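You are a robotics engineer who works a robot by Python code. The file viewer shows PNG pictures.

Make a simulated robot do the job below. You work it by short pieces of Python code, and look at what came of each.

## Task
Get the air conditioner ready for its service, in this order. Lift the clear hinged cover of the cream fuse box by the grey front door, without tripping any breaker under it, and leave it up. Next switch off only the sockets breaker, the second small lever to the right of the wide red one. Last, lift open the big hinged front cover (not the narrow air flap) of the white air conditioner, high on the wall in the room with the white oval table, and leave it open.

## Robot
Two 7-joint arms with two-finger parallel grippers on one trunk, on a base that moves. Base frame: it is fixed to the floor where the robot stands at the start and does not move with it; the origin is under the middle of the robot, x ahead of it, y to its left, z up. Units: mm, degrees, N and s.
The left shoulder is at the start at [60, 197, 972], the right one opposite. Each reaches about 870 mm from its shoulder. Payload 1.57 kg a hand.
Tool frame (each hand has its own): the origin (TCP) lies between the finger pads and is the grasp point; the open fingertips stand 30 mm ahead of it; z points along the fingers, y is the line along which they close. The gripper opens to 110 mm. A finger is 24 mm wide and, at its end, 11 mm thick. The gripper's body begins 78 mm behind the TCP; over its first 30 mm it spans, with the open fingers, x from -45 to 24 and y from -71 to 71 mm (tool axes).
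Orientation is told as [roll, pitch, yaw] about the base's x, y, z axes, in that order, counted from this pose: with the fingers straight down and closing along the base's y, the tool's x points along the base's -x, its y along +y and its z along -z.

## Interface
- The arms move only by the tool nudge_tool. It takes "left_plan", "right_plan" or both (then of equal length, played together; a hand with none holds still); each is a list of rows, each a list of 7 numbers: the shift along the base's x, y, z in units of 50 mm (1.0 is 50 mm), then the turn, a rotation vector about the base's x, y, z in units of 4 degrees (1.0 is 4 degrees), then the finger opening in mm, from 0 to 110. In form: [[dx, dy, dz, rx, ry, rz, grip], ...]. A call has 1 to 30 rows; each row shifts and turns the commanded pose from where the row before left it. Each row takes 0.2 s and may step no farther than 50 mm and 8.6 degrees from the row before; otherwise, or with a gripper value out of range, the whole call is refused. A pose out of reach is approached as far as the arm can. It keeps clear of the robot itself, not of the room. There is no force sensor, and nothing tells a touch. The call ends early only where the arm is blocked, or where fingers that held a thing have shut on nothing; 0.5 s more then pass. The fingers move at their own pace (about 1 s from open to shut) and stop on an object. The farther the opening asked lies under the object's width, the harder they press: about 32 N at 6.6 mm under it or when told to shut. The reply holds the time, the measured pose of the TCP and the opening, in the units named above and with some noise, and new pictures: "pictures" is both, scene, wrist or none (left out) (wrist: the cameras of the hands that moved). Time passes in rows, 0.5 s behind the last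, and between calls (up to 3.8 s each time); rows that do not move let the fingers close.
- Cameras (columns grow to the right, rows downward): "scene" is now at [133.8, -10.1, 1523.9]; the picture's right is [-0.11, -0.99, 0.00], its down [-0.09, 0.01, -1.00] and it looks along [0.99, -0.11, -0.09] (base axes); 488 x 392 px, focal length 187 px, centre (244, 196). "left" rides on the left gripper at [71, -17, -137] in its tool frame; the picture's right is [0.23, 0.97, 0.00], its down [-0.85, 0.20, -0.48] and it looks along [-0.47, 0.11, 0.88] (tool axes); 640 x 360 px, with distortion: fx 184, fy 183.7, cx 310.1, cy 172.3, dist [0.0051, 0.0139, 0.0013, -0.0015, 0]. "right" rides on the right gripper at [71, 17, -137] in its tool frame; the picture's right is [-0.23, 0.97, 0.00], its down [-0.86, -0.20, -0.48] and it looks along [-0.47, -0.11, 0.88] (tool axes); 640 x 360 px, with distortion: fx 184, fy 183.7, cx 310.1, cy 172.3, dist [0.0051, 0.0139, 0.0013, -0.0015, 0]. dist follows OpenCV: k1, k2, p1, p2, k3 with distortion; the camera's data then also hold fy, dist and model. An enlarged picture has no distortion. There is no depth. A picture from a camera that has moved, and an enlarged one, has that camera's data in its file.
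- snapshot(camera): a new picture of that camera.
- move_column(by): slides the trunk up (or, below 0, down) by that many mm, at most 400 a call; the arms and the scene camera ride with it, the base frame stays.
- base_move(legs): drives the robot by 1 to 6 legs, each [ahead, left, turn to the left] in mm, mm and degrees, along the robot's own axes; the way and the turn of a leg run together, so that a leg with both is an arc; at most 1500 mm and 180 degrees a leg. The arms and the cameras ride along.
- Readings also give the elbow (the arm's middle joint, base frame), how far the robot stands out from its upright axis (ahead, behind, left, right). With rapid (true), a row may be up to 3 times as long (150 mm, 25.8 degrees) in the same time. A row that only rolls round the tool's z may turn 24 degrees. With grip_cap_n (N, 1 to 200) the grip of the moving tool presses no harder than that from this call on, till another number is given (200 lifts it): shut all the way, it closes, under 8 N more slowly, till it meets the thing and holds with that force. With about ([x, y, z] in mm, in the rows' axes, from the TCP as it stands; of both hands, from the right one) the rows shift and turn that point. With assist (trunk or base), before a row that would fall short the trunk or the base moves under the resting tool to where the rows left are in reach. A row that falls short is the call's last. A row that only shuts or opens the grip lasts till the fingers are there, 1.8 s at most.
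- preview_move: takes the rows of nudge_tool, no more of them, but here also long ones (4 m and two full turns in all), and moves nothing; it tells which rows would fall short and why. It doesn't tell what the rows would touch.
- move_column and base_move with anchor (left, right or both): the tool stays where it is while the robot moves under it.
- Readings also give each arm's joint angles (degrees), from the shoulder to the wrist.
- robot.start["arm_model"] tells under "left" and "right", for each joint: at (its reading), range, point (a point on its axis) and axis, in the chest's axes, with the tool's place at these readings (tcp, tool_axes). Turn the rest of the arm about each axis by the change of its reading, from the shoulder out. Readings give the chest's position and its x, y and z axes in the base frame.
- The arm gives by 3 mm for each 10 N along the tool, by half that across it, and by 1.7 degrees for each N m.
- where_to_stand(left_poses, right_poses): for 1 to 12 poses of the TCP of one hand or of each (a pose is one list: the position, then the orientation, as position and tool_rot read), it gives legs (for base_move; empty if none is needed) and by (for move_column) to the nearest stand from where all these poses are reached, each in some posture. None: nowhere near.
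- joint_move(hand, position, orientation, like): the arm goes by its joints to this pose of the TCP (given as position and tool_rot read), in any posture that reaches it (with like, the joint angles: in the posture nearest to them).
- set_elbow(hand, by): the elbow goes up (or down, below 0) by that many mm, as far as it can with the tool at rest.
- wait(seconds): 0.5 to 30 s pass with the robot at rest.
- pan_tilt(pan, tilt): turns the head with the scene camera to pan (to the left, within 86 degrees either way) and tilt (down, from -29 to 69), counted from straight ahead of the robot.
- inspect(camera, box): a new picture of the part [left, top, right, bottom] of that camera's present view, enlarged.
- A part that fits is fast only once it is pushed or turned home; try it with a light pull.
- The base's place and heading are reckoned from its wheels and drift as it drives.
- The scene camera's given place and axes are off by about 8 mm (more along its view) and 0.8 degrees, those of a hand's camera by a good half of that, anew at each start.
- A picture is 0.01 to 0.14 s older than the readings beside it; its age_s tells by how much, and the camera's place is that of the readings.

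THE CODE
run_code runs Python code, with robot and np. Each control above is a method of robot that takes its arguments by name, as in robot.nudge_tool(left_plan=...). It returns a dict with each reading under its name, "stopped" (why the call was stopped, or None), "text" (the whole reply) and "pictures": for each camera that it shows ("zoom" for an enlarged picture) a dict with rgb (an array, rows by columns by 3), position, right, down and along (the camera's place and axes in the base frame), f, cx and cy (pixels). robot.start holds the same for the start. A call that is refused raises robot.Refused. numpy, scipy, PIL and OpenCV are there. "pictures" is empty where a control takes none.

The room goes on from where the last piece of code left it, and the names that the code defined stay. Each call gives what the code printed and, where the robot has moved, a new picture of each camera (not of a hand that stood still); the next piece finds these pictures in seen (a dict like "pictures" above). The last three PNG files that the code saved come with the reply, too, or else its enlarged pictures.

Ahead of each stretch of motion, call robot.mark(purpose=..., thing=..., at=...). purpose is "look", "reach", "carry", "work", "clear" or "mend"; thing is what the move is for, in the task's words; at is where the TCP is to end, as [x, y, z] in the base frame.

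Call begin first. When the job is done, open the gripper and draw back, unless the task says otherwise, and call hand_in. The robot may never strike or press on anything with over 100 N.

Request:
begin()

```text
The code runs in /workdir/runs/start0.
time_s: 0.0
left_position: [414.7, 280.9, 998.0]
left_tool_rot: [0.0, 0.2, 0.0]
left_width: 109.7
left_joint angles: [10.4, 3.2, -2.9, 100.2, 0.2, 76.6, -13.4]
left_elbow: [110.5, 209.6, 1283.6]
right_position: [373.9, -69.5, 999.5]
right_tool_rot: [0.0, 0.0, 0.1]
right_width: 110.1
right_joint angles: [-17.8, -1.2, 4.3, 105.1, 0.0, 76.1, 22.1]
right_elbow: [87.7, -184.9, 1283.7]
trunk travel left (down, up): [-467.0, 523.0]
robot x, y, heading: [-1.0, -1.7, 0.1]
stands out: [459.0, 332.0, 352.0, 308.0]
chest position: [1.4, 0.8, 971.2]
chest axes: [[1.0, 0.0, -0.0014], [0.0, 1.0, -0.0006], [0.0014, 0.0006, 1.0]]
head pan, tilt: [-6.2, 4.9]
at 0 s; pictures: scene, right, left
```

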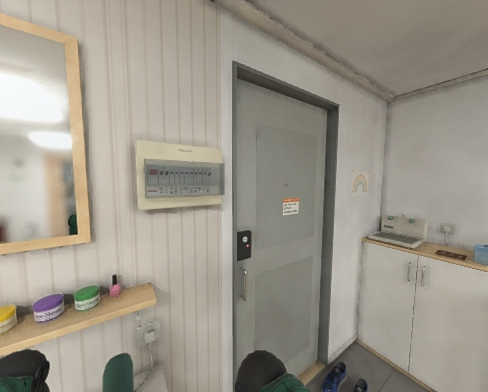

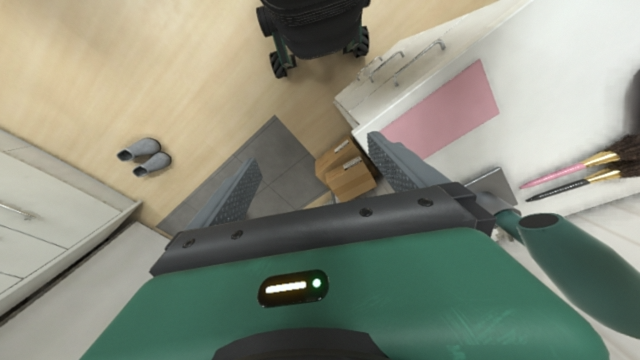

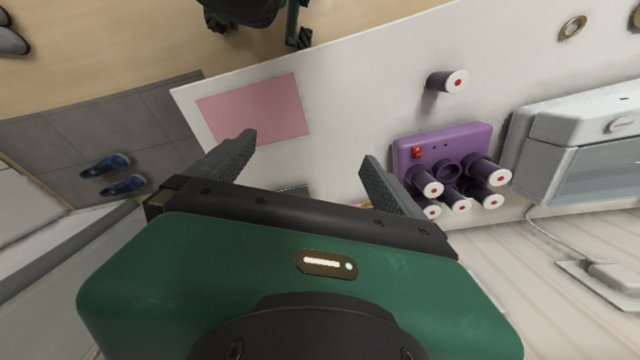

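```python
import json
s=robot.start
for k,v in s.items():
    if k not in('pictures','text'): print(k,v)
for k,p in s['pictures'].items():
    print(k,{a:b for a,b in p.items() if a!='rgb'})
r=robot.inspect(camera='scene',box=[125,125,235,220])
print(r['text'])
print({a:b for a,b in r['pictures']['zoom'].items() if a!='rgb'}, r['pictures']['zoom']['rgb'].shape)
```

```text
stopped None
time_s 0.0
left_position [414.7, 280.9, 998.0]
left_tool_rot [0.0, 0.2, 0.0]
left_width 109.7
left_joint angles [10.4, 3.2, -2.9, 100.2, 0.2, 76.6, -13.4]
left_elbow [110.5, 209.6, 1283.6]
right_position [373.9, -69.5, 999.5]
right_tool_rot [0.0, 0.0, 0.1]
right_width 110.1
right_joint angles [-17.8, -1.2, 4.3, 105.1, 0.0, 76.1, 22.1]
right_elbow [87.7, -184.9, 1283.7]
trunk travel left (down, up) [-467.0, 523.0]
robot x, y, heading [-1.0, -1.7, 0.1]
stands out [459.0, 332.0, 352.0, 308.0]
chest position [1.4, 0.8, 971.2]
chest axes [[1.0, 0.0, -0.0014], [0.0, 1.0, -0.0006], [0.0014, 0.0006, 1.0]]
head pan, tilt [-6.2, 4.9]
arm_model {'left': {'at': [10.39, 3.16, -2.95, 100.17, 0.17, 76.65, -13.38], 'range': [[-129.0, 129.0], [-18.0, 155.0], [-147.0, 147.0], [2.0, 147.0], [-164.0, 164.0], [-115.0, 115.0], [-172.0, 172.0]], 'point': [[58.7, 196.7, -98.8], [58.6, 196.6, 1.2], [63.5, 197.5, 94.2], [109.5, 207.7, 309.4], [211.2, 231.8, 321.3], [410.4, 279.2, 273.1], [410.5, 279.2, 203.1]], 'axis': [[-0.0014, -0.0006, 1.0], [-0.1804, 0.9836, 0.0003], [-0.0528, -0.0094, -0.9986], [-0.2307, 0.973, 0.0031], [-0.947, -0.2252, 0.2291], [-0.2313, 0.9729, 0.0002], [-0.0018, -0.0006, 1.0]], 'slides': [False, False, False, False, False, False, False], 'tcp': [410.8, 279.3, 30.1], 'tool_axes': [[-1.0, 0.0, -0.0018], [0.0, 1.0, 0.0006], [0.0018, 0.0006, -1.0]]}, 'right': {'at': [-17.79, -1.17, 4.29, 105.08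, 0.04, 76.07, 22.07], 'range': [[-129.0, 129.0], [-18.0, 155.0], [-147.0, 147.0], [2.0, 147.0], [-164.0, 164.0], [-115.0, 115.0], [-172.0, 172.0]], 'point': [[58.7, -197.7, -99.1], [58.6, -197.7, 0.9], [56.6, -198.4, 94.1], [85.0, -186.5, 312.3], [181.9, -147.2, 323.1], [371.2, -70.5, 272.8], [371.4, -70.5, 202.8]], 'axis': [[0.0014, 0.0006, -1.0], [-0.3056, 0.9522, 0.0001], [-0.0209, -0.0068, 0.9998], [-0.3759, 0.9267, -0.0016], [0.9, 0.3647, -0.2389], [-0.3758, 0.9267, -0.0009], [0.0022, -0.0001, -1.0]], 'slides': [False, False, False, False, False, False, False], 'tcp': [371.8, -70.5, 29.8], 'tool_axes': [[-1.0, 0.0, -0.0022], [0.0, 1.0, -0.0001], [0.0022, -0.0001, -1.0]]}}
scene {'position': array([ 133.8,  -10.1, 1523.9]), 'right': array([-1.076e-01, -9.942e-01,  7.000e-04]), 'down': array([-0.0858,  0.0086, -0.9963]), 'along': array([ 0.9905, -0.1072, -0.0863]), 'f': 186.7, 'cx': 244.0, 'cy': 196.0, 'age_s': 0.097}
right {'position': array([ 304.2,  -53.2, 1137.2]), 'right': array([ 0.2277,  0.9737, -0.0016]), 'down': array([ 0.8557, -0.1993,  0.4777]), 'along': array([ 0.4649, -0.1101, -0.8785]), 'f': 184.0, 'cx': 310.1, 'cy': 172.3, 'fy': 183.7, 'dist': array([ 0.0051,  0.0139,  0.0013, -0.0015,  0.    ]), 'model': 'radial', 'age_s': 0.103}
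left {'position': array([ 342.4,  262.2, 1134.1]), 'right': array([-0.2262,  0.9741, -0.0014]), 'down': array([0.8556, 0.1994, 0.4777]), 'along': array([ 0.4657,  0.1069, -0.8785]), 'f': 184.0, 'cx': 310.1, 'cy': 172.3, 'fy': 183.7, 'dist': array([ 0.0051,  0.0139,  0.0013, -0.0015,  0.    ]), 'model': 'radial', 'age_s': 0.109}
4.13 times; it has an f, cx and cy of its own
{'position': array([ 133.8,  -10.1, 1523.9]), 'right': array([-1.076e-01, -9.942e-01,  7.000e-04]), 'down': array([-0.0858,  0.0086, -0.9963]), 'along': array([ 0.9905, -0.1072, -0.0863]), 'f': 770.3, 'cx': 508.1, 'cy': 293.0, 'age_s': 0.097} (392, 488, 3)
at 0 s; pictures: 002_zoom.png
```

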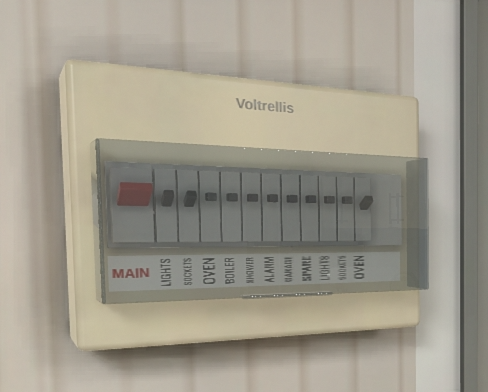

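```python
from PIL import Image
import cv2
Z={}
def zoom(name,box,cam='scene',scale=2):
    r=robot.inspect(camera=cam,box=box)
    p=r['pictures']['zoom']; Z[name]=p
    im=Image.fromarray(p['rgb']); 
    if scale!=1: im=im.resize((im.width*scale,im.height*scale),Image.LANCZOS)
    im.save(name+'.png'); print(name,r['text'],p['f'],p['cx'],p['cy'])
    return p
zoom('a',[130,150,190,215]);zoom('b',[175,150,235,215]);zoom('c',[0,240,190,392])
```

```text
a 6.03 times; it has an f, cx and cy of its own 1125.9 750.6 277.4
b 6.03 times; it has an f, cx and cy of its own 1125.9 479.2 277.4
c 2.57 times; it has an f, cx and cy of its own 479.5 626.7 -111.4
at 0 s; pictures: a.png, b.png, c.png
```

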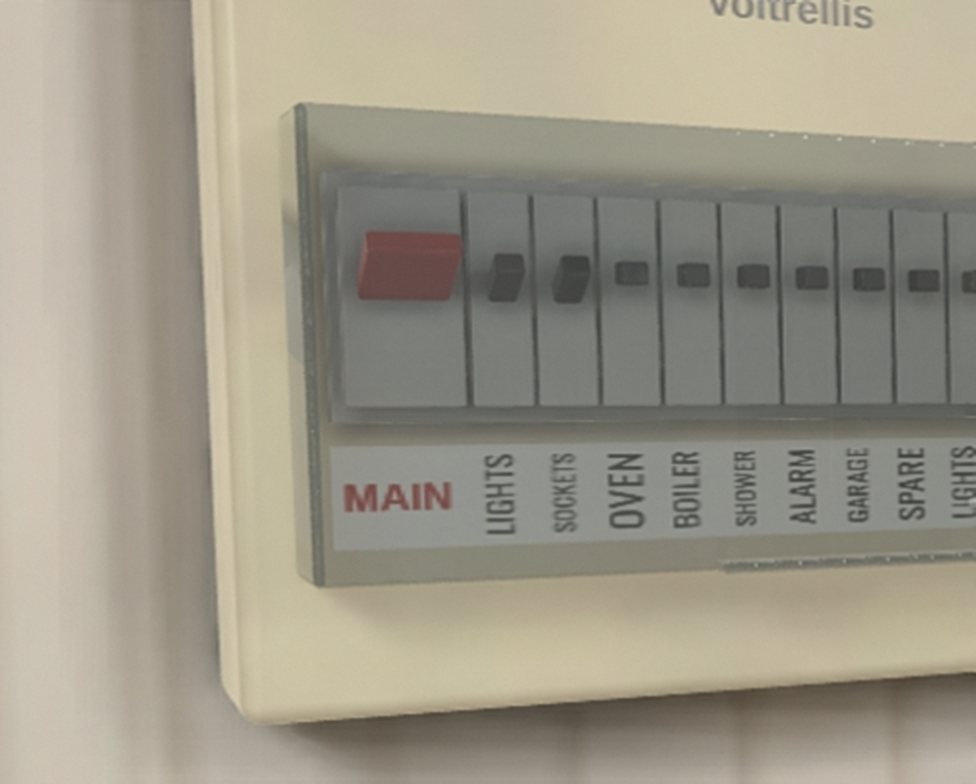

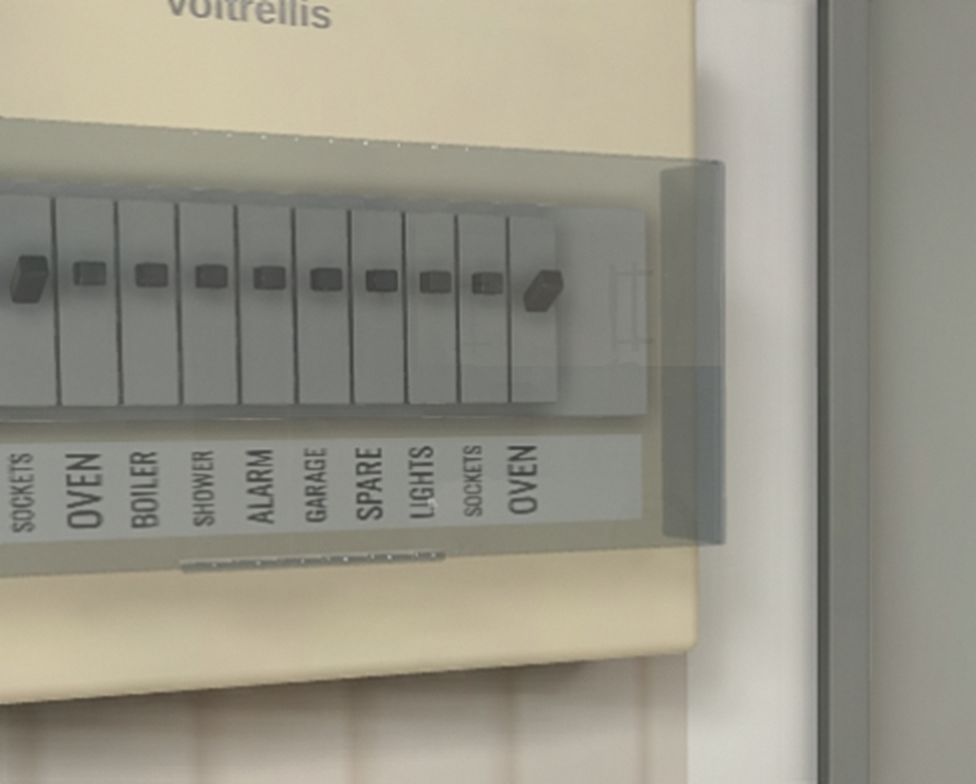

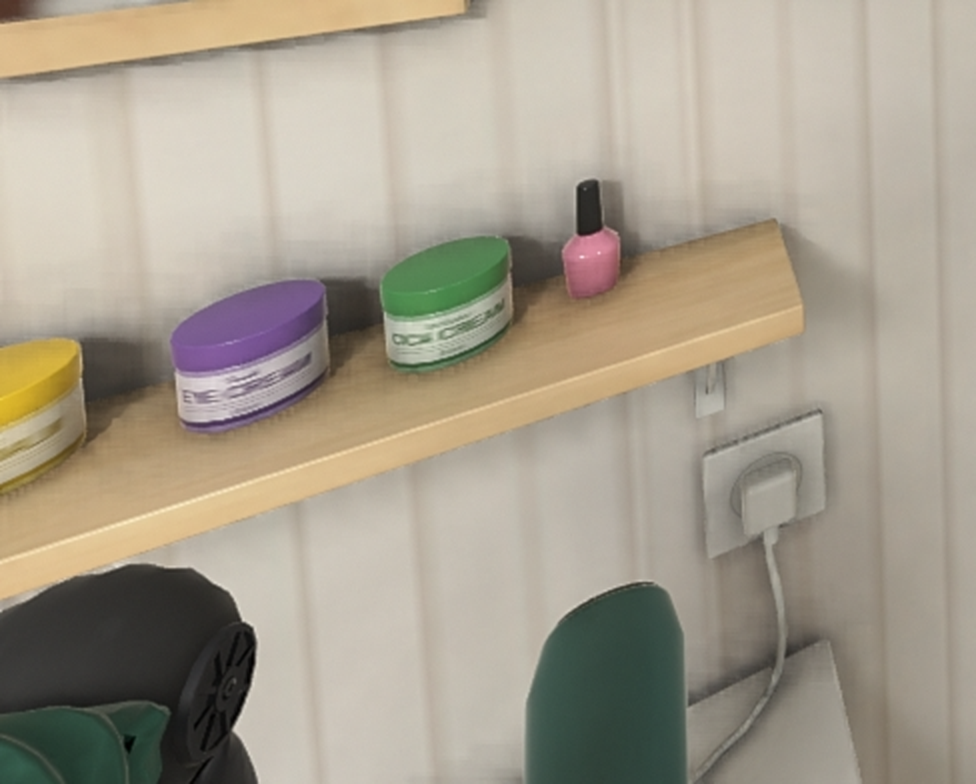

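```python
S={'s0':robot.start['pictures']['scene']}
def save(p,name,scale=2):
    im=Image.fromarray(p['rgb']); im=im.resize((im.width*scale,im.height*scale),Image.LANCZOS); im.save(name+'.png')
robot.mark(purpose='look',thing='fuse box and the floor before it',at=[373.9,-69.5,999.5])
r=robot.pan_tilt(pan=-15,tilt=40); S['s1']=r['pictures']['scene']; save(S['s1'],'s1')
r=robot.pan_tilt(pan=-86,tilt=20); S['s2']=r['pictures']['scene']; save(S['s2'],'s2')
print(r['text'])
```

```text
time_s: 3.2
left_position: [414.6, 281.2, 998.0]
left_tool_rot: [-0.1, 0.2, 0.0]
left_width: 109.7
left_joint angles: [10.4, 3.2, -3.0, 100.1, 0.2, 76.7, -13.5]
left_elbow: [113.0, 207.4, 1279.8]
right_position: [373.8, -69.8, 999.2]
right_tool_rot: [0.0, 0.1, 0.1]
right_width: 110.1
right_joint angles: [-17.8, -1.1, 4.3, 105.1, 0.0, 76.1, 22.0]
right_elbow: [87.7, -184.9, 1283.7]
trunk travel left (down, up): [-467.0, 523.0]
robot x, y, heading: [-1.0, -1.7, 0.1]
stands out: [459.0, 332.0, 352.0, 308.0]
chest position: [1.4, 0.8, 971.2]
chest axes: [[1.0, 0.0, -0.0014], [0.0, 1.0, -0.0005], [0.0014, 0.0005, 1.0]]
head pan, tilt: [-85.8, 20.1]
at 3 s; pictures: scene, s1.png, s2.png
```

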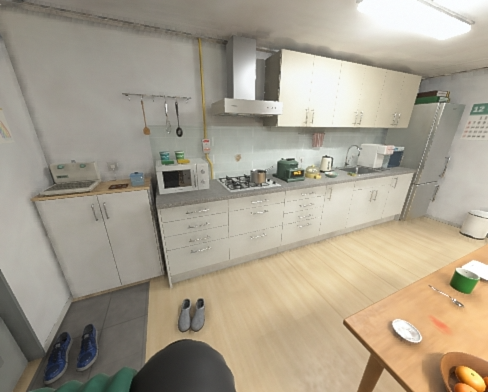

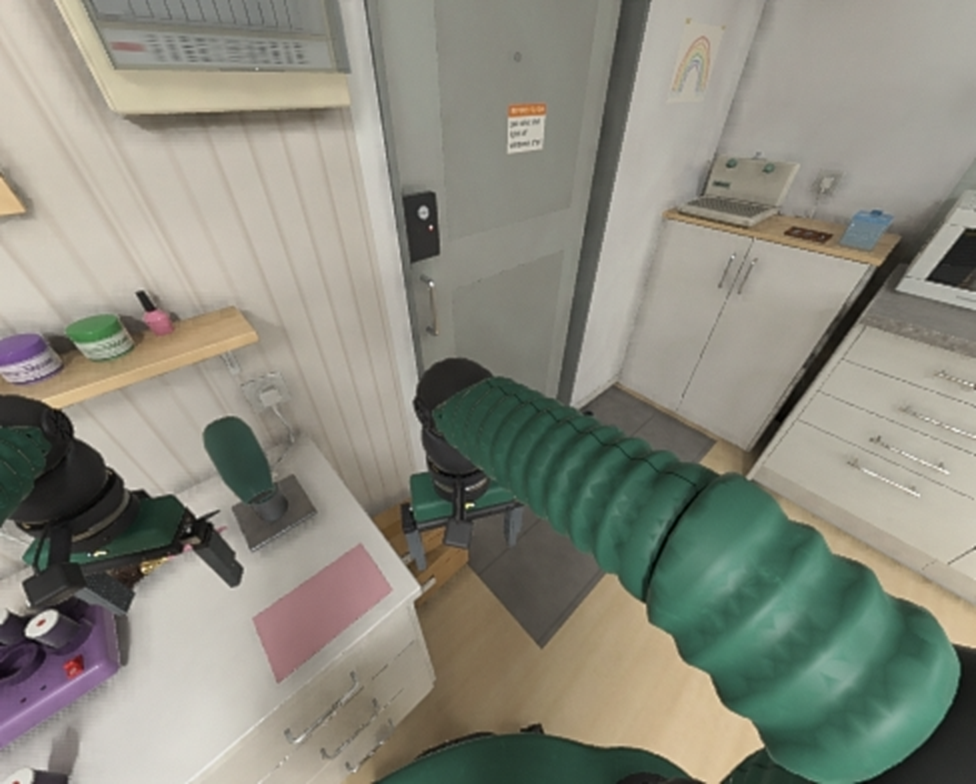

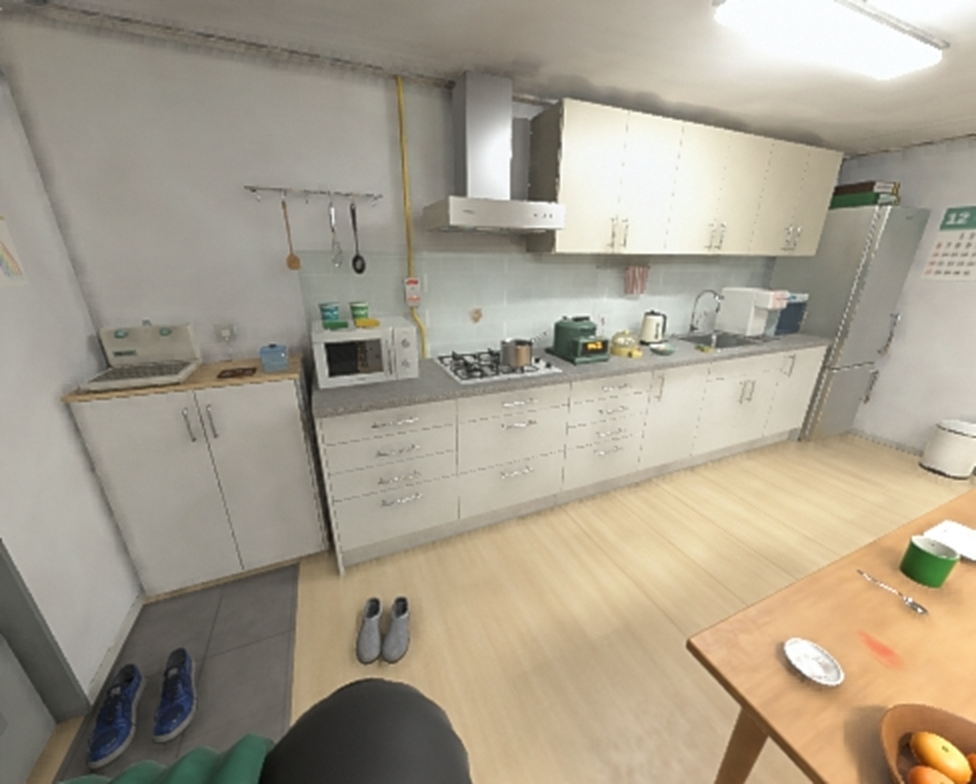

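```python
r=robot.pan_tilt(pan=86,tilt=20); S['s3']=r['pictures']['scene']; save(S['s3'],'s3')
r=robot.pan_tilt(pan=10,tilt=0); S['s4']=r['pictures']['scene']; save(S['s4'],'s4')
for k,p in S.items(): print(k,{a:b for a,b in p.items() if a!='rgb'})
```

```text
s0 {'position': array([ 133.8,  -10.1, 1523.9]), 'right': array([-1.076e-01, -9.942e-01,  7.000e-04]), 'down': array([-0.0858,  0.0086, -0.9963]), 'along': array([ 0.9905, -0.1072, -0.0863]), 'f': 186.7, 'cx': 244.0, 'cy': 196.0, 'age_s': 0.097}
s1 {'position': array([ 121.9,  -23.2, 1462. ]), 'right': array([-2.582e-01, -9.661e-01,  9.000e-04]), 'down': array([-0.6229,  0.1658, -0.7645]), 'along': array([ 0.7385, -0.198 , -0.6446]), 'f': 186.7, 'cx': 244.0, 'cy': 196.0, 'age_s': 0.112}
s2 {'position': array([  39.7, -101.9, 1496.7]), 'right': array([-0.9973, -0.0733,  0.0015]), 'down': array([-0.0265,  0.3415, -0.9395]), 'along': array([ 0.0684, -0.937 , -0.3426]), 'f': 186.7, 'cx': 244.0, 'cy': 196.0, 'age_s': 0.115}
s3 {'position': array([  39.4,  103.7, 1496.6]), 'right': array([ 0.9975, -0.0707, -0.0014]), 'down': array([-0.0256, -0.3427, -0.9391]), 'along': array([ 0.0659,  0.9368, -0.3437]), 'f': 186.7, 'cx': 244.0, 'cy': 196.0, 'age_s': 0.092}
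s4 {'position': array([ 131.2,   18.6, 1532.4]), 'right': array([ 1.756e-01, -9.845e-01,  3.000e-04]), 'down': array([-2.9e-03, -8.0e-04, -1.0e+00]), 'along': array([ 0.9845,  0.1756, -0.003 ]), 'f': 186.7, 'cx': 244.0, 'cy': 196.0, 'age_s': 0.112}
at 8 s; pictures: scene, s3.png, s4.png
```

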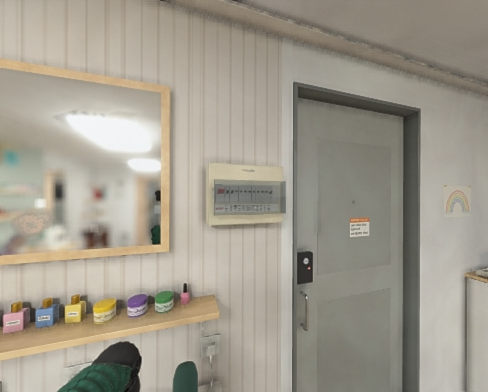

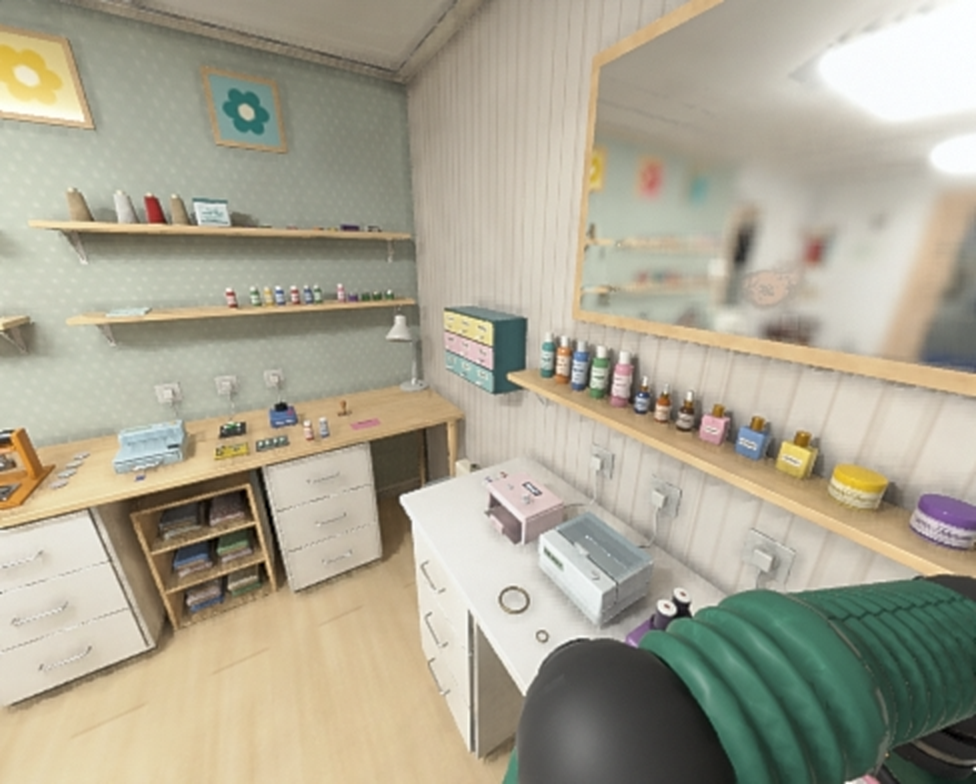

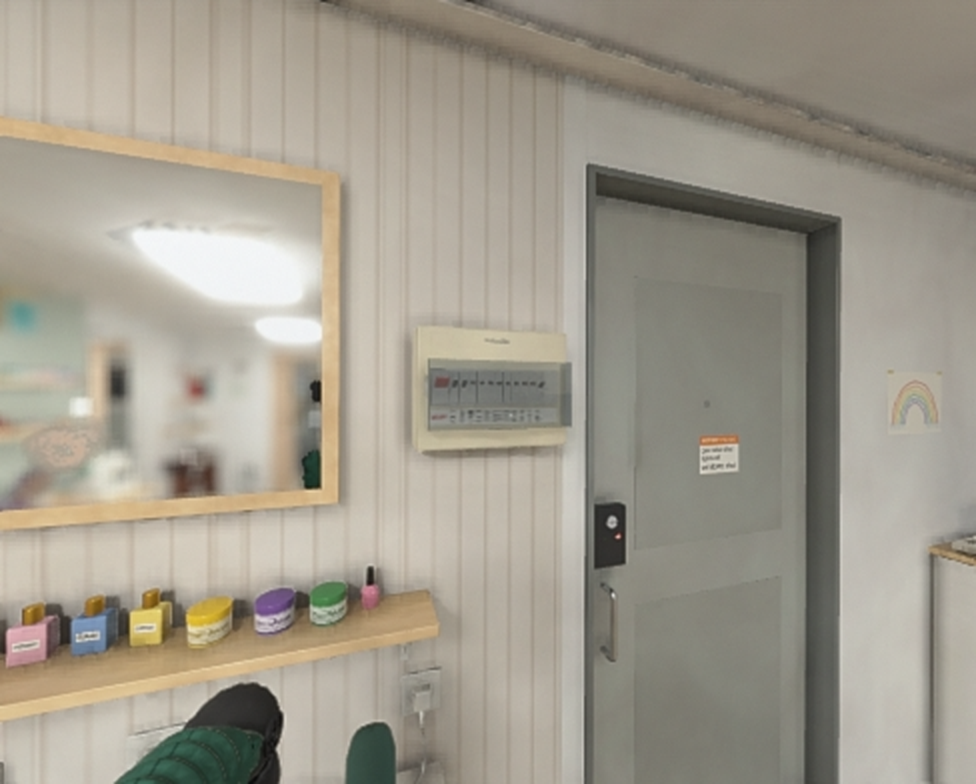

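```python
np.set_printoptions(precision=1,suppress=True,linewidth=150)
def ray(p,u,v,sc=2):
    u=u/sc; v=v/sc
    if 'dist' in p and p.get('dist') is not None:
        K=np.array([[p['f'],0,p['cx']],[0,p.get('fy',p['f']),p['cy']],[0,0,1]])
        x,y=cv2.undistortPoints(np.array([[[u,v]]],float),K,np.array(p['dist'],float))[0,0]
    else:
        x=(u-p['cx'])/p['f']; y=(v-p['cy'])/p['f']
    d=np.array(p['along'])+x*np.array(p['right'])+y*np.array(p['down'])
    return np.array(p['position'],float),d/np.linalg.norm(d)
def onz(p,u,v,z=0,sc=2):
    o,d=ray(p,u,v,sc); return o+d*(z-o[2])/d[2]
def onplane(p,u,v,n,c,sc=2):
    o,d=ray(p,u,v,sc); n=np.array(n); return o+d*(c-o@n)/(d@n)
def tri(*rays):
    A=np.zeros((3,3));b=np.zeros(3)
    for o,d in rays:
        M=np.eye(3)-np.outer(d,d);A+=M;b+=M@o
    x=np.linalg.solve(A,b)
    return x,[round(float(np.linalg.norm(np.cross(x-o,d))),1) for o,d in rays]
def proj(p,X,sc=2):
    d=np.array(X)-p['position']; z=d@p['along']
    return np.array([(p['cx']+p['f']*(d@p['right'])/z)*sc,(p['cy']+p['f']*(d@p['down'])/z)*sc])
for n,(u,v) in dict(corner=(143,597),doorfr=(87,712),tile1=(299,562),tile2=(290,725),k1=(343,573),k2=(800,440),slip=(383,660),slip2=(383,610),shoe1=(100,768),shoe2=(165,742),bin=(940,475)).items(): print(n,onz(S['s2'],u,v))
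print('table',onz(S['s2'],688,642,740),onz(S['s2'],976,492,740),onz(S['s2'],823,784,740))
for n,(u,v) in dict(tilec=(541,647),tilea=(470,568),corner=(620,380),dress=(434,685),wood=(468,565),wood2=(420,600)).items(): print(n,onz(S['s1'],u,v))
for n,(u,v) in dict(dc=(420,590),db=(308,437),df=(200,775)).items(): print(n,onz(S['s1'],u,v,750))
# wall direction from the mirror's top and bottom, door top
def hdir(p,a,b):
    n=np.cross(ray(p,*a)[1],ray(p,*b)[1]); d=np.cross(n,[0,0,1]); return np.degrees(np.arctan2(d[1],d[0]))
print(hdir(S['s4'],(0,117),(339,172)),hdir(S['s4'],(0,530),(339,502)),hdir(S['s4'],(587,164),(840,217)),hdir(S['s4'],(0,720),(438,635)))
```

```text
corner [ 1737.5 -1288.8     0. ]
doorfr [1493.9 -838.5    0. ]
tile1 [ 1128.9 -1546.8     0. ]
tile2 [ 766.5 -854.     0. ]
k1 [  869.6 -1494.4     0. ]
k2 [-2448.7 -3192.8     0. ]
slip [  524.9 -1089.5    -0. ]
slip2 [  599.4 -1305.6     0. ]
shoe1 [1290.2 -701.6    0. ]
shoe2 [1147.4 -778.4    0. ]
bin [-3077.6 -2688.4     0. ]
table [-337.2 -684.6  740. ] [-1547.3 -1304.6   740. ] [-447.2 -469.1  740. ]
tilec [ 468.4 -301.3    0. ]
tilea [ 787.2 -129.8    0. ]
corner [ 1696.  -1308.6     0. ]
dress [459.1  61.2  -0. ]
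wood [ 800.7 -124.8    0. ]
wood2 [720.8  72.8   0. ]
dc [430.5  21.4 750. ]
db [882.9 254.7 750. ]
df [270.7 334.  750. ]
-62.63366056447479 117.5064660486094 -62.379094999308265 117.31581298728688
at 8 s; pictures: none, as the robot has not moved
```

```python
zoom('z1',[200,153,296,233])
th=np.radians(27.5); Nn=np.array([np.cos(th),np.sin(th),0]); Ll=np.array([-np.sin(th),np.cos(th),0]); Zz=np.array([0,0,1.])
def W(n,l,z): return n*Nn+l*Ll+z*Zz
def R_(X): return np.array([X@Nn,X@Ll,X[2]])
def leg_to(cur,goal):
    # constant twist leg from pose cur to pose goal (x,y,deg)
    a=np.radians(cur[2]); d=np.array(goal[:2])-np.array(cur[:2])
    loc=np.array([np.cos(a)*d[0]+np.sin(a)*d[1],-np.sin(a)*d[0]+np.cos(a)*d[1]])
    t=(goal[2]-cur[2]+180)%360-180; w=np.radians(t)
    if abs(w)>1e-4:
        V=np.array([[np.sin(w),-(1-np.cos(w))],[1-np.cos(w),np.sin(w)]])/w
        loc=np.linalg.solve(V,loc)
    return [float(loc[0]),float(loc[1]),float(t)]
g=W(10,-330,0); leg=leg_to([-1,-1.7,0.1],[g[0],g[1],27.5]); print(g,leg)
robot.mark(purpose='reach',thing='clear hinged cover of the fuse box',at=W(790,-285,1450).tolist())
r=robot.base_move(legs=[leg]); print(r['text']); S['s5']=r['pictures']['scene']
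```

```text
z1 4.90 times; it has an f, cx and cy of its own 914.8 224.4 210.7
[ 161.2 -288.1    0. ] [90.10487340734949, -319.86975171160435, 27.400000000000006]
time_s: 10.8
left_position: [402.1, 152.4, 998.2]
left_tool_rot: [0.0, 0.0, 26.9]
left_width: 109.7
left_joint angles: [10.4, 3.2, -3.0, 100.1, 0.2, 76.7, -13.4]
left_elbow: [165.8, -49.5, 1280.7]
right_position: [525.4, -177.9, 999.4]
right_tool_rot: [-0.1, 0.0, 27.0]
right_width: 110.1
right_joint angles: [-17.8, -1.2, 4.3, 105.1, 0.0, 76.1, 22.1]
right_elbow: [324.3, -411.7, 1282.3]
trunk travel left (down, up): [-467.0, 523.0]
robot x, y, heading: [163.9, -280.1, 27.1]
stands out: [459.0, 332.0, 351.0, 301.0]
chest position: [162.0, -285.4, 971.2]
chest axes: [[0.8905, 0.4549, -0.0015], [-0.4549, 0.8905, -0.0001], [0.0012, 0.0007, 1.0]]
head pan, tilt: [10.1, 0.1]
at 11 s; pictures: scene, right, left, z1.png
```

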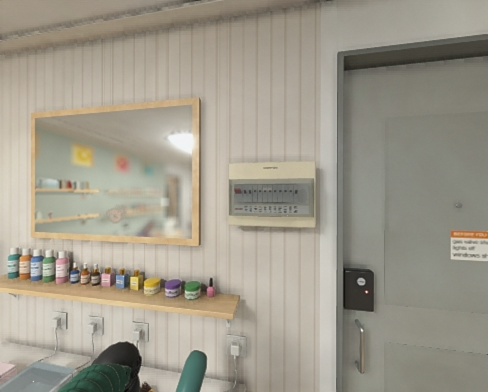

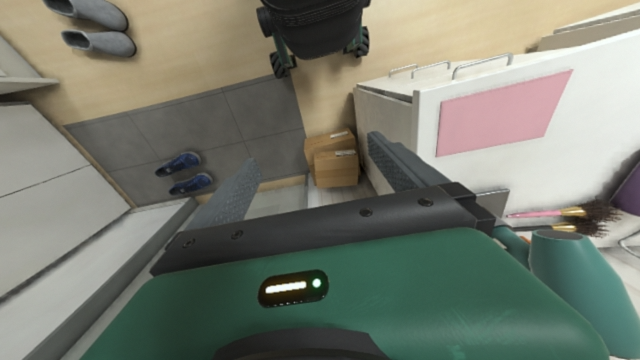

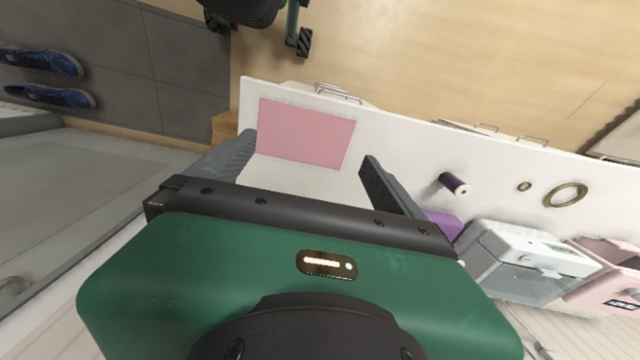

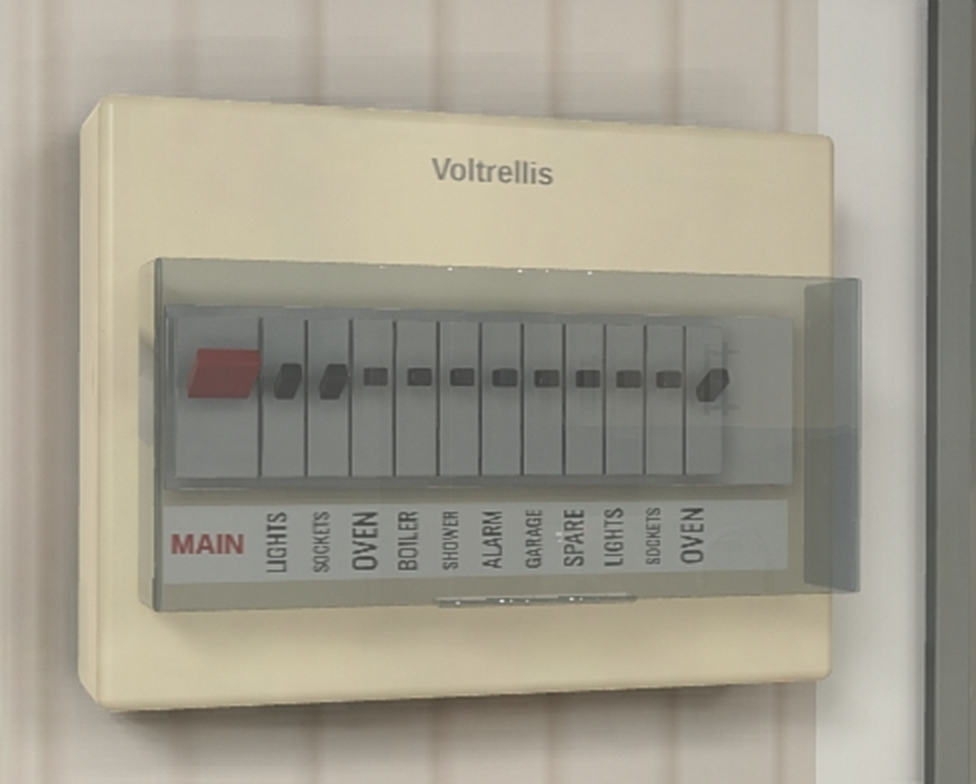

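```python
zoom('z2',[224,155,322,235]); zoom('z2a',[225,165,285,225]);zoom('z2b',[262,165,322,225]); print(R_(Z['z2']['position']))
```

```text
z2 4.90 times; it has an f, cx and cy of its own 914.8 101.9 200.9
z2a 6.53 times; it has an f, cx and cy of its own 1219.7 172.1 202.5
z2b 6.53 times; it has an f, cx and cy of its own 1219.7 -69.6 202.5
[ 142.2 -310.2 1532.4]
at 11 s; pictures: z2.png, z2a.png, z2b.png
```

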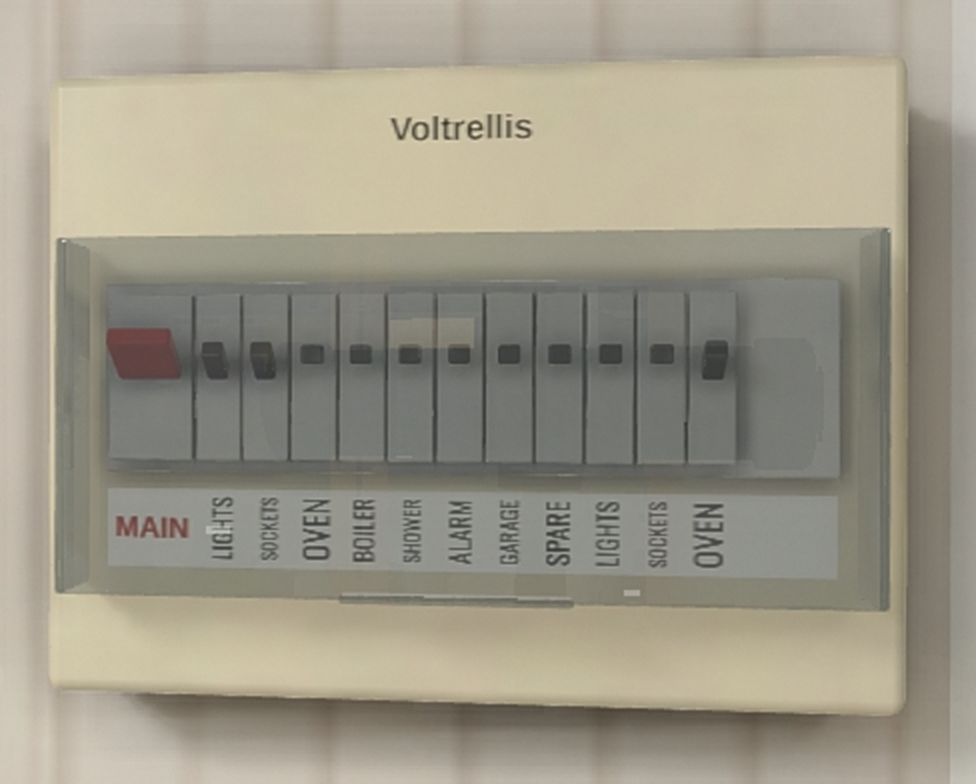

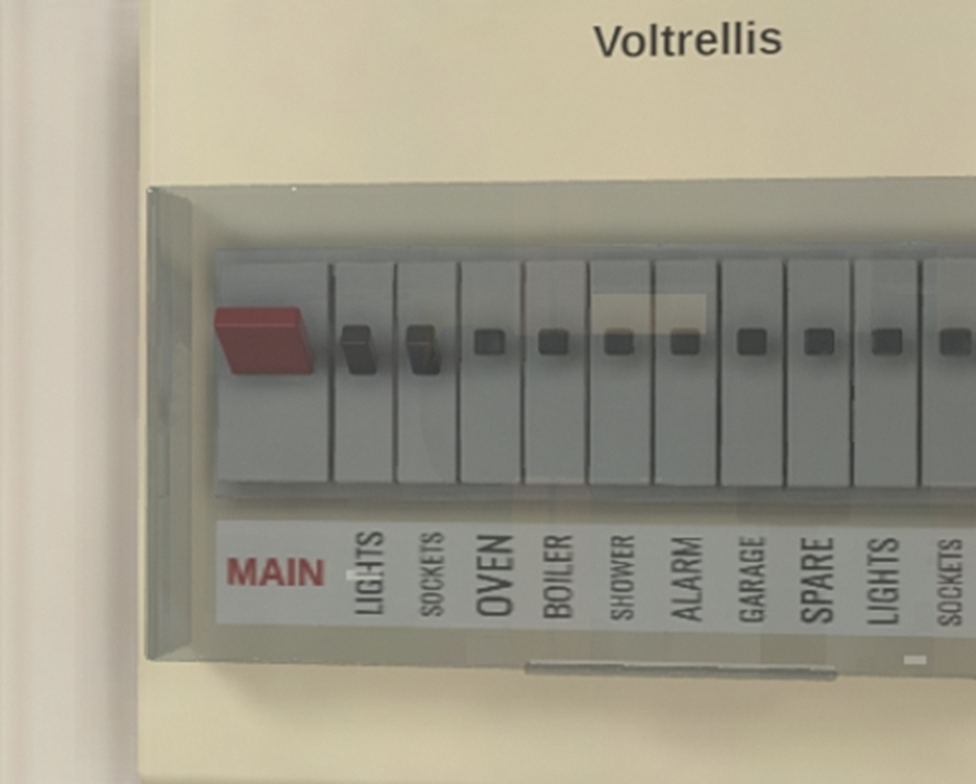

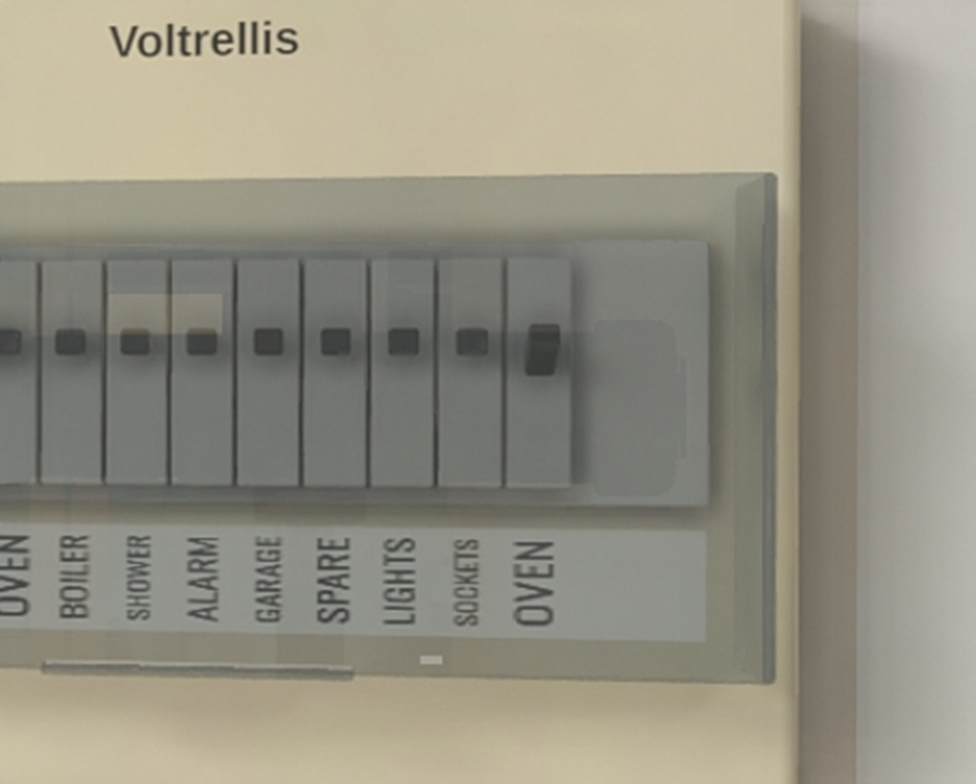

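```python
pts=dict(cTL=((157,258),(58,238)),cBL=((155,611),(56,593)),cTR=((861,279),(890,228)),cBR=((860,591),(888,610)),
 chBR=((805,581),(860,598)),chTR=((806,286),(861,238)),
 tabL=((440,603),(339,599)),tabR=((637,598),(574,605)),
 V=((432,158),(391,118)),s=((553,180),(532,133)),labBR=((787,569),(837,579)),labTR=((787,500),(837,496)),M=((172,553),(117,537)),
 redTL=((198,350),(108,329)),redTR=((260,351),(170,329)),sockT=((337,365),(261,342)),lightT=((291,364),(212,342)),ovenT=((718,369),(716,341)),sockB=((330,399),(265,379)),
 gap23B=((305,477),(242,460)),gap34B=((349,477),(289,460)),gap34T=((351,320),(290,295)),gapLB=((684,474),(686,463)),d1=((376,377),(312,354)))
for k,(a,b) in pts.items():
    X,e=tri(ray(Z['z1'],*a),ray(Z['z2'],*b)); print(k,R_(X),e)
```

```text
cTL [ 801.7 -143.1 1590.9] [0.2, 0.2]
cBL [ 801.6 -142.3 1460. ] [0.4, 0.4]
cTR [ 804.3 -437.6 1590.1] [0.4, 0.4]
cBR [ 803.8 -437.  1459. ] [0.2, 0.2]
chBR [ 848.9 -435.7 1458.7] [0.8, 0.8]
chTR [ 848.7 -435.9 1590.3] [0.5, 0.5]
tabL [ 789.3 -248.6 1461. ] [0.3, 0.3]
tabR [ 790.8 -330.3 1460.3] [0.4, 0.4]
V [ 847.6 -263.1 1639.1] [0.3, 0.3]
s [ 847.8 -316.4 1632.1] [0.3, 0.3]
labBR [ 851.1 -427.9 1464.7] [0.1, 0.1]
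labTR [ 851.1 -427.9 1495.4] [0.0, 0.0]
M [ 846.6 -155.6 1477.7] [0.6, 0.6]
redTL [ 811.2 -159.9 1557.4] [0.2, 0.2]
redTR [ 811.  -183.6 1557.3] [0.2, 0.2]
sockT [ 821.4 -216.3 1552.6] [0.2, 0.2]
lightT [ 820.8 -197.8 1552.7] [0.2, 0.2]
ovenT [ 824.6 -381.6 1552.3] [0.1, 0.1]
sockB [ 832.8 -216.3 1539.1] [0.0, 0.0]
gap23B [ 836.2 -206.9 1508.1] [0.0, 0.0]
gap34B [ 836.5 -225.  1508. ] [0.1, 0.1]
gap34T [ 835.4 -225.5 1570.9] [0.2, 0.2]
gapLB [ 838.3 -372.4 1507.8] [0.0, 0.0]
d1 [ 830.3 -234.5 1548.2] [0.3, 0.3]
at 11 s; pictures: none, as the robot has not moved
```

```python
robot.mark(purpose='reach',thing='clear hinged cover of the fuse box',at=W(790,-275,1450).tolist())
r=robot.move_column(by=300); print(r['text']); last=r
p=robot.snapshot(camera='scene')['pictures']['scene']; S['s6']=p
a=proj(p,W(845,-125,1665),1); b=proj(p,W(800,-455,1420),1); print(a,b)
zoom('z3',[int(a[0])-3,int(a[1])-3,int(b[0])+3,int(b[1])+3]); print(R_(Z['z3']['position']))
```

```text
time_s: 15.0
left_position: [400.3, 153.8, 1298.5]
left_tool_rot: [-0.1, 0.2, 27.2]
left_width: 109.7
left_joint angles: [10.9, 3.2, -2.5, 100.3, 0.2, 76.7, -13.4]
left_elbow: [165.4, -46.2, 1580.2]
right_position: [525.7, -177.8, 1297.7]
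right_tool_rot: [-0.1, 0.1, 27.0]
right_width: 110.1
right_joint angles: [-20.3, -1.2, 1.8, 105.3, 0.0, 76.0, 22.1]
right_elbow: [322.1, -412.2, 1583.7]
trunk travel left (down, up): [-767.0, 223.0]
robot x, y, heading: [163.7, -279.9, 27.1]
stands out: [459.0, 332.0, 352.0, 301.0]
chest position: [162.9, -283.6, 1271.3]
chest axes: [[0.8905, 0.4549, -0.0015], [-0.4549, 0.8905, -0.0006], [0.0011, 0.0012, 1.0]]
head pan, tilt: [10.1, 0.1]
[227.6 238.6] [320.  318.7]
z3 4.56 times; it has an f, cx and cy of its own 851.0 111.8 -177.8
[ 142.7 -309.  1832.4]
at 15 s; pictures: scene, right, left, z3.png
```

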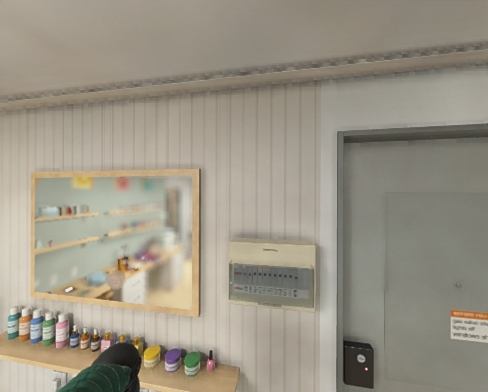

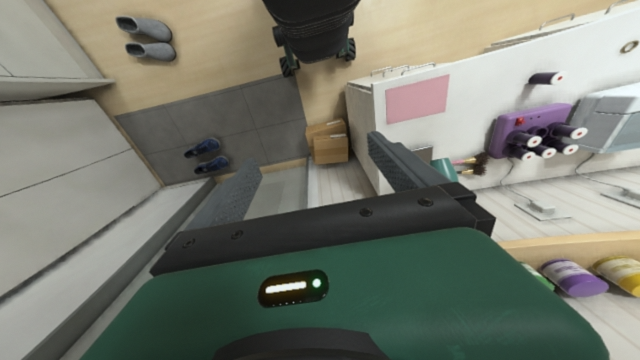

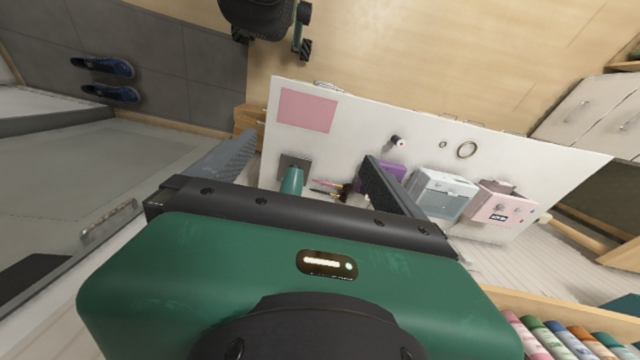

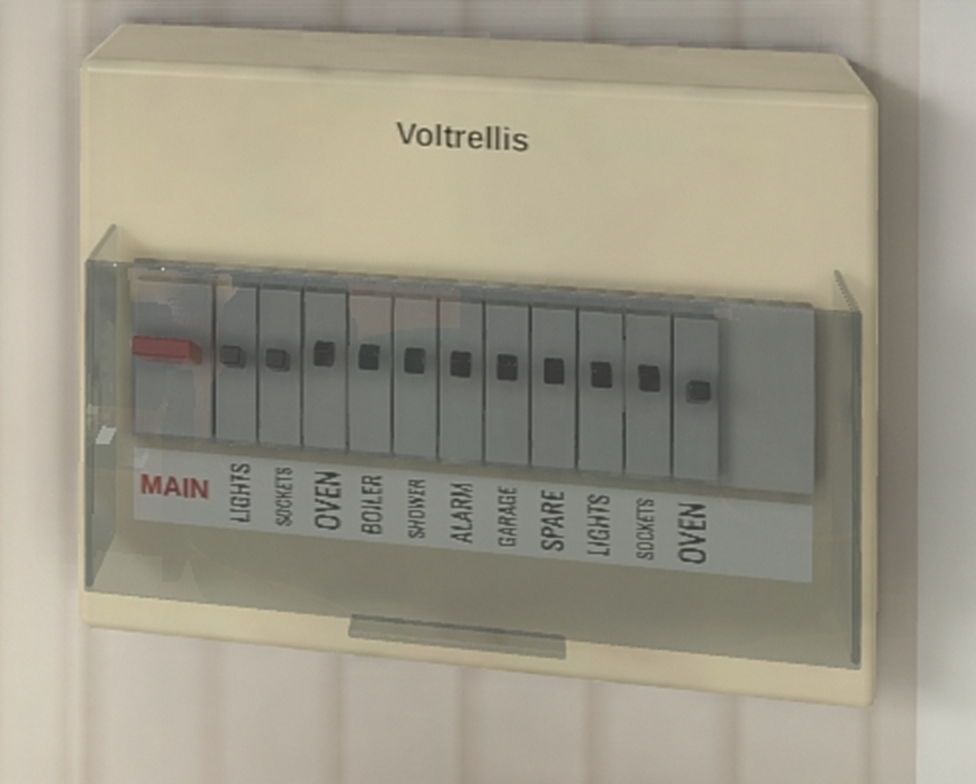

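```python
p3=dict(cTL=(87,259),cBL=(86,590),cTR=(861,312),cBR=(859,667),chTR=(837,270),tabL=(349,634),tabR=(566,657),V=(397,123),s=(528,146),labBR=(812,583),labTR=(812,505),M=(141,494),redTL=(133,339),sockT=(276,352),gap34T=(303,291))
for k,c in p3.items():
    X,e=tri(ray(Z['z2'],*pts[k][1]),ray(Z['z3'],*c)); print(k,R_(X),e)
from scipy.spatial.transform import Rotation as Ro, Slerp
R0=np.diag([-1.,1,-1])
def rot_of(rpy): return Ro.from_euler('xyz',rpy,degrees=True).as_matrix()@R0
def rpy_of(M): return Ro.from_matrix(M@R0.T).as_euler('xyz',degrees=True)
def pose(h,r=None):
    r=r or last
    return np.array(r[h+'_position'],float),rot_of(r[h+'_tool_rot'])
def ori(yaw,elev,roll=0):
    # fingers point along yaw, raised by elev; roll about the tool's z (0: camera below)
    return Ro.from_euler('z',yaw,degrees=True).as_matrix()@Ro.from_euler('y',-(90+elev),degrees=True).as_matrix()@R0@Ro.from_euler('z',roll,degrees=True).as_matrix()
def mkrows(P,M,wps,step=45,astep=8):
    rows=[]
    for w in wps:
        Q,Mq,g=w[:3]; st=w[3] if len(w)>3 else step
        rv=Ro.from_matrix(Mq@M.T).as_rotvec(degrees=True)
        n=int(max(1,np.ceil(np.linalg.norm(Q-P)/st),np.ceil(np.linalg.norm(rv)/astep)))
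        rows+= [[*((Q-P)/n/50).tolist(),*(rv/n/4).tolist(),float(g)]]*n
        P,M=Q,Mq
    return rows
def state(h,r=None):
    r=r or last; P,M=pose(h,r)
    print(h,'tcp',R_(P),'tip',R_(P+30*M[:,2]),'z',np.round(R_(M[:,2]),3).tolist(),'y',np.round(R_(M[:,1]),3).tolist(),'w',r[h+'_width'],'q',r[h+'_joint angles'],'elbow',R_(np.array(r[h+'_elbow'])),'chest',R_(np.array(r['chest position'])),'stopped',r['stopped'])
def go(h,wps,step=45,astep=8,pictures='none',preview=False,**kw):
    global last
    P,M=pose(h); rows=mkrows(P,M,wps,step,astep)
    if preview:
        r=robot.preview_move(**{h+'_plan':rows[:30]}); print(len(rows),r['text']); return r
    for i in range(0,len(rows),30):
        r=robot.nudge_tool(**{h+'_plan':rows[i:i+30]},pictures=pictures,**kw); last=r
        if r['stopped']: print(r['text']); break
    state(h); return r
def tip(n,l,z,M): return W(n,l,z)-30*M[:,2]
M40=ori(22,40)
go('left',[(tip(750,-280,1405,M40),M40,0),(tip(812,-280,1450,M40),M40,0),(tip(812,-280,1475,M40),M40,0),(tip(730,-280,1544,M40),M40,0),(tip(730,-280,1640,M40),M40,0)],preview=True);
```

```text
cTL [ 789.4 -145.5 1590.1] [0.7, 0.7]
cBL [ 788.2 -145.2 1461. ] [0.5, 0.5]
cTR [ 787.9 -433.8 1589. ] [0.6, 0.6]
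cBR [ 787.4 -433.2 1460.5] [0.6, 0.6]
chTR [ 828.9 -432.3 1589.2] [0.1, 0.1]
tabL [ 773.8 -249.5 1462.3] [0.6, 0.6]
tabR [ 773.7 -329.  1461.8] [0.8, 0.8]
V [ 831.8 -263.4 1637. ] [0.7, 0.7]
s [ 832.3 -315.6 1630.2] [0.7, 0.7]
labBR [ 830.4 -424.  1466.6] [0.6, 0.6]
labTR [ 831.3 -424.1 1496.5] [0.6, 0.6]
M [ 831.4 -158.  1478.3] [0.9, 0.9]
redTL [ 796.3 -162.5 1557.1] [0.8, 0.8]
sockT [ 804.9 -217.9 1552.3] [0.7, 0.7]
gap34T [ 822.1 -226.4 1570.3] [0.7, 0.7]
26 every row is in reach
at 15 s; pictures: scene
```

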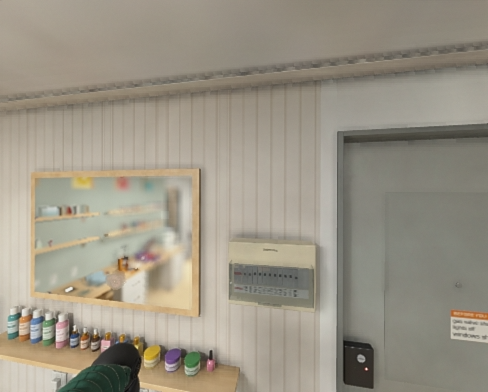

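```python
M40=ori(27.5,40)
robot.mark(purpose='reach',thing='clear hinged cover of the fuse box',at=tip(805,-285,1462,M40).tolist())
r=go('left',[(tip(740,-285,1415,M40),M40,0)])
def snap(cam,name,scale=2):
    p=robot.snapshot(camera=cam)['pictures'][cam]; S[name]=p; save(p,name,scale); return p
snap('left','w1')
zoom('z4',[220,240,325,345])
```

```text
left tcp [ 718.1 -287.5 1397.3] tip [ 741.1 -287.4 1416.5] z [0.767, 0.001, 0.641] y [0.001, 1.0, -0.002] w 0.1 q [12.5, 58.7, 46.0, 91.6, -13.1, -91.3, -39.1] elbow [ 350.   -94.9 1412. ] chest [  13.9 -326.6 1270.9] stopped None
z4 3.73 times; it has an f, cx and cy of its own 697.0 137.6 -164.3
at 20 s; pictures: scene, left, w1.png, z4.png
```

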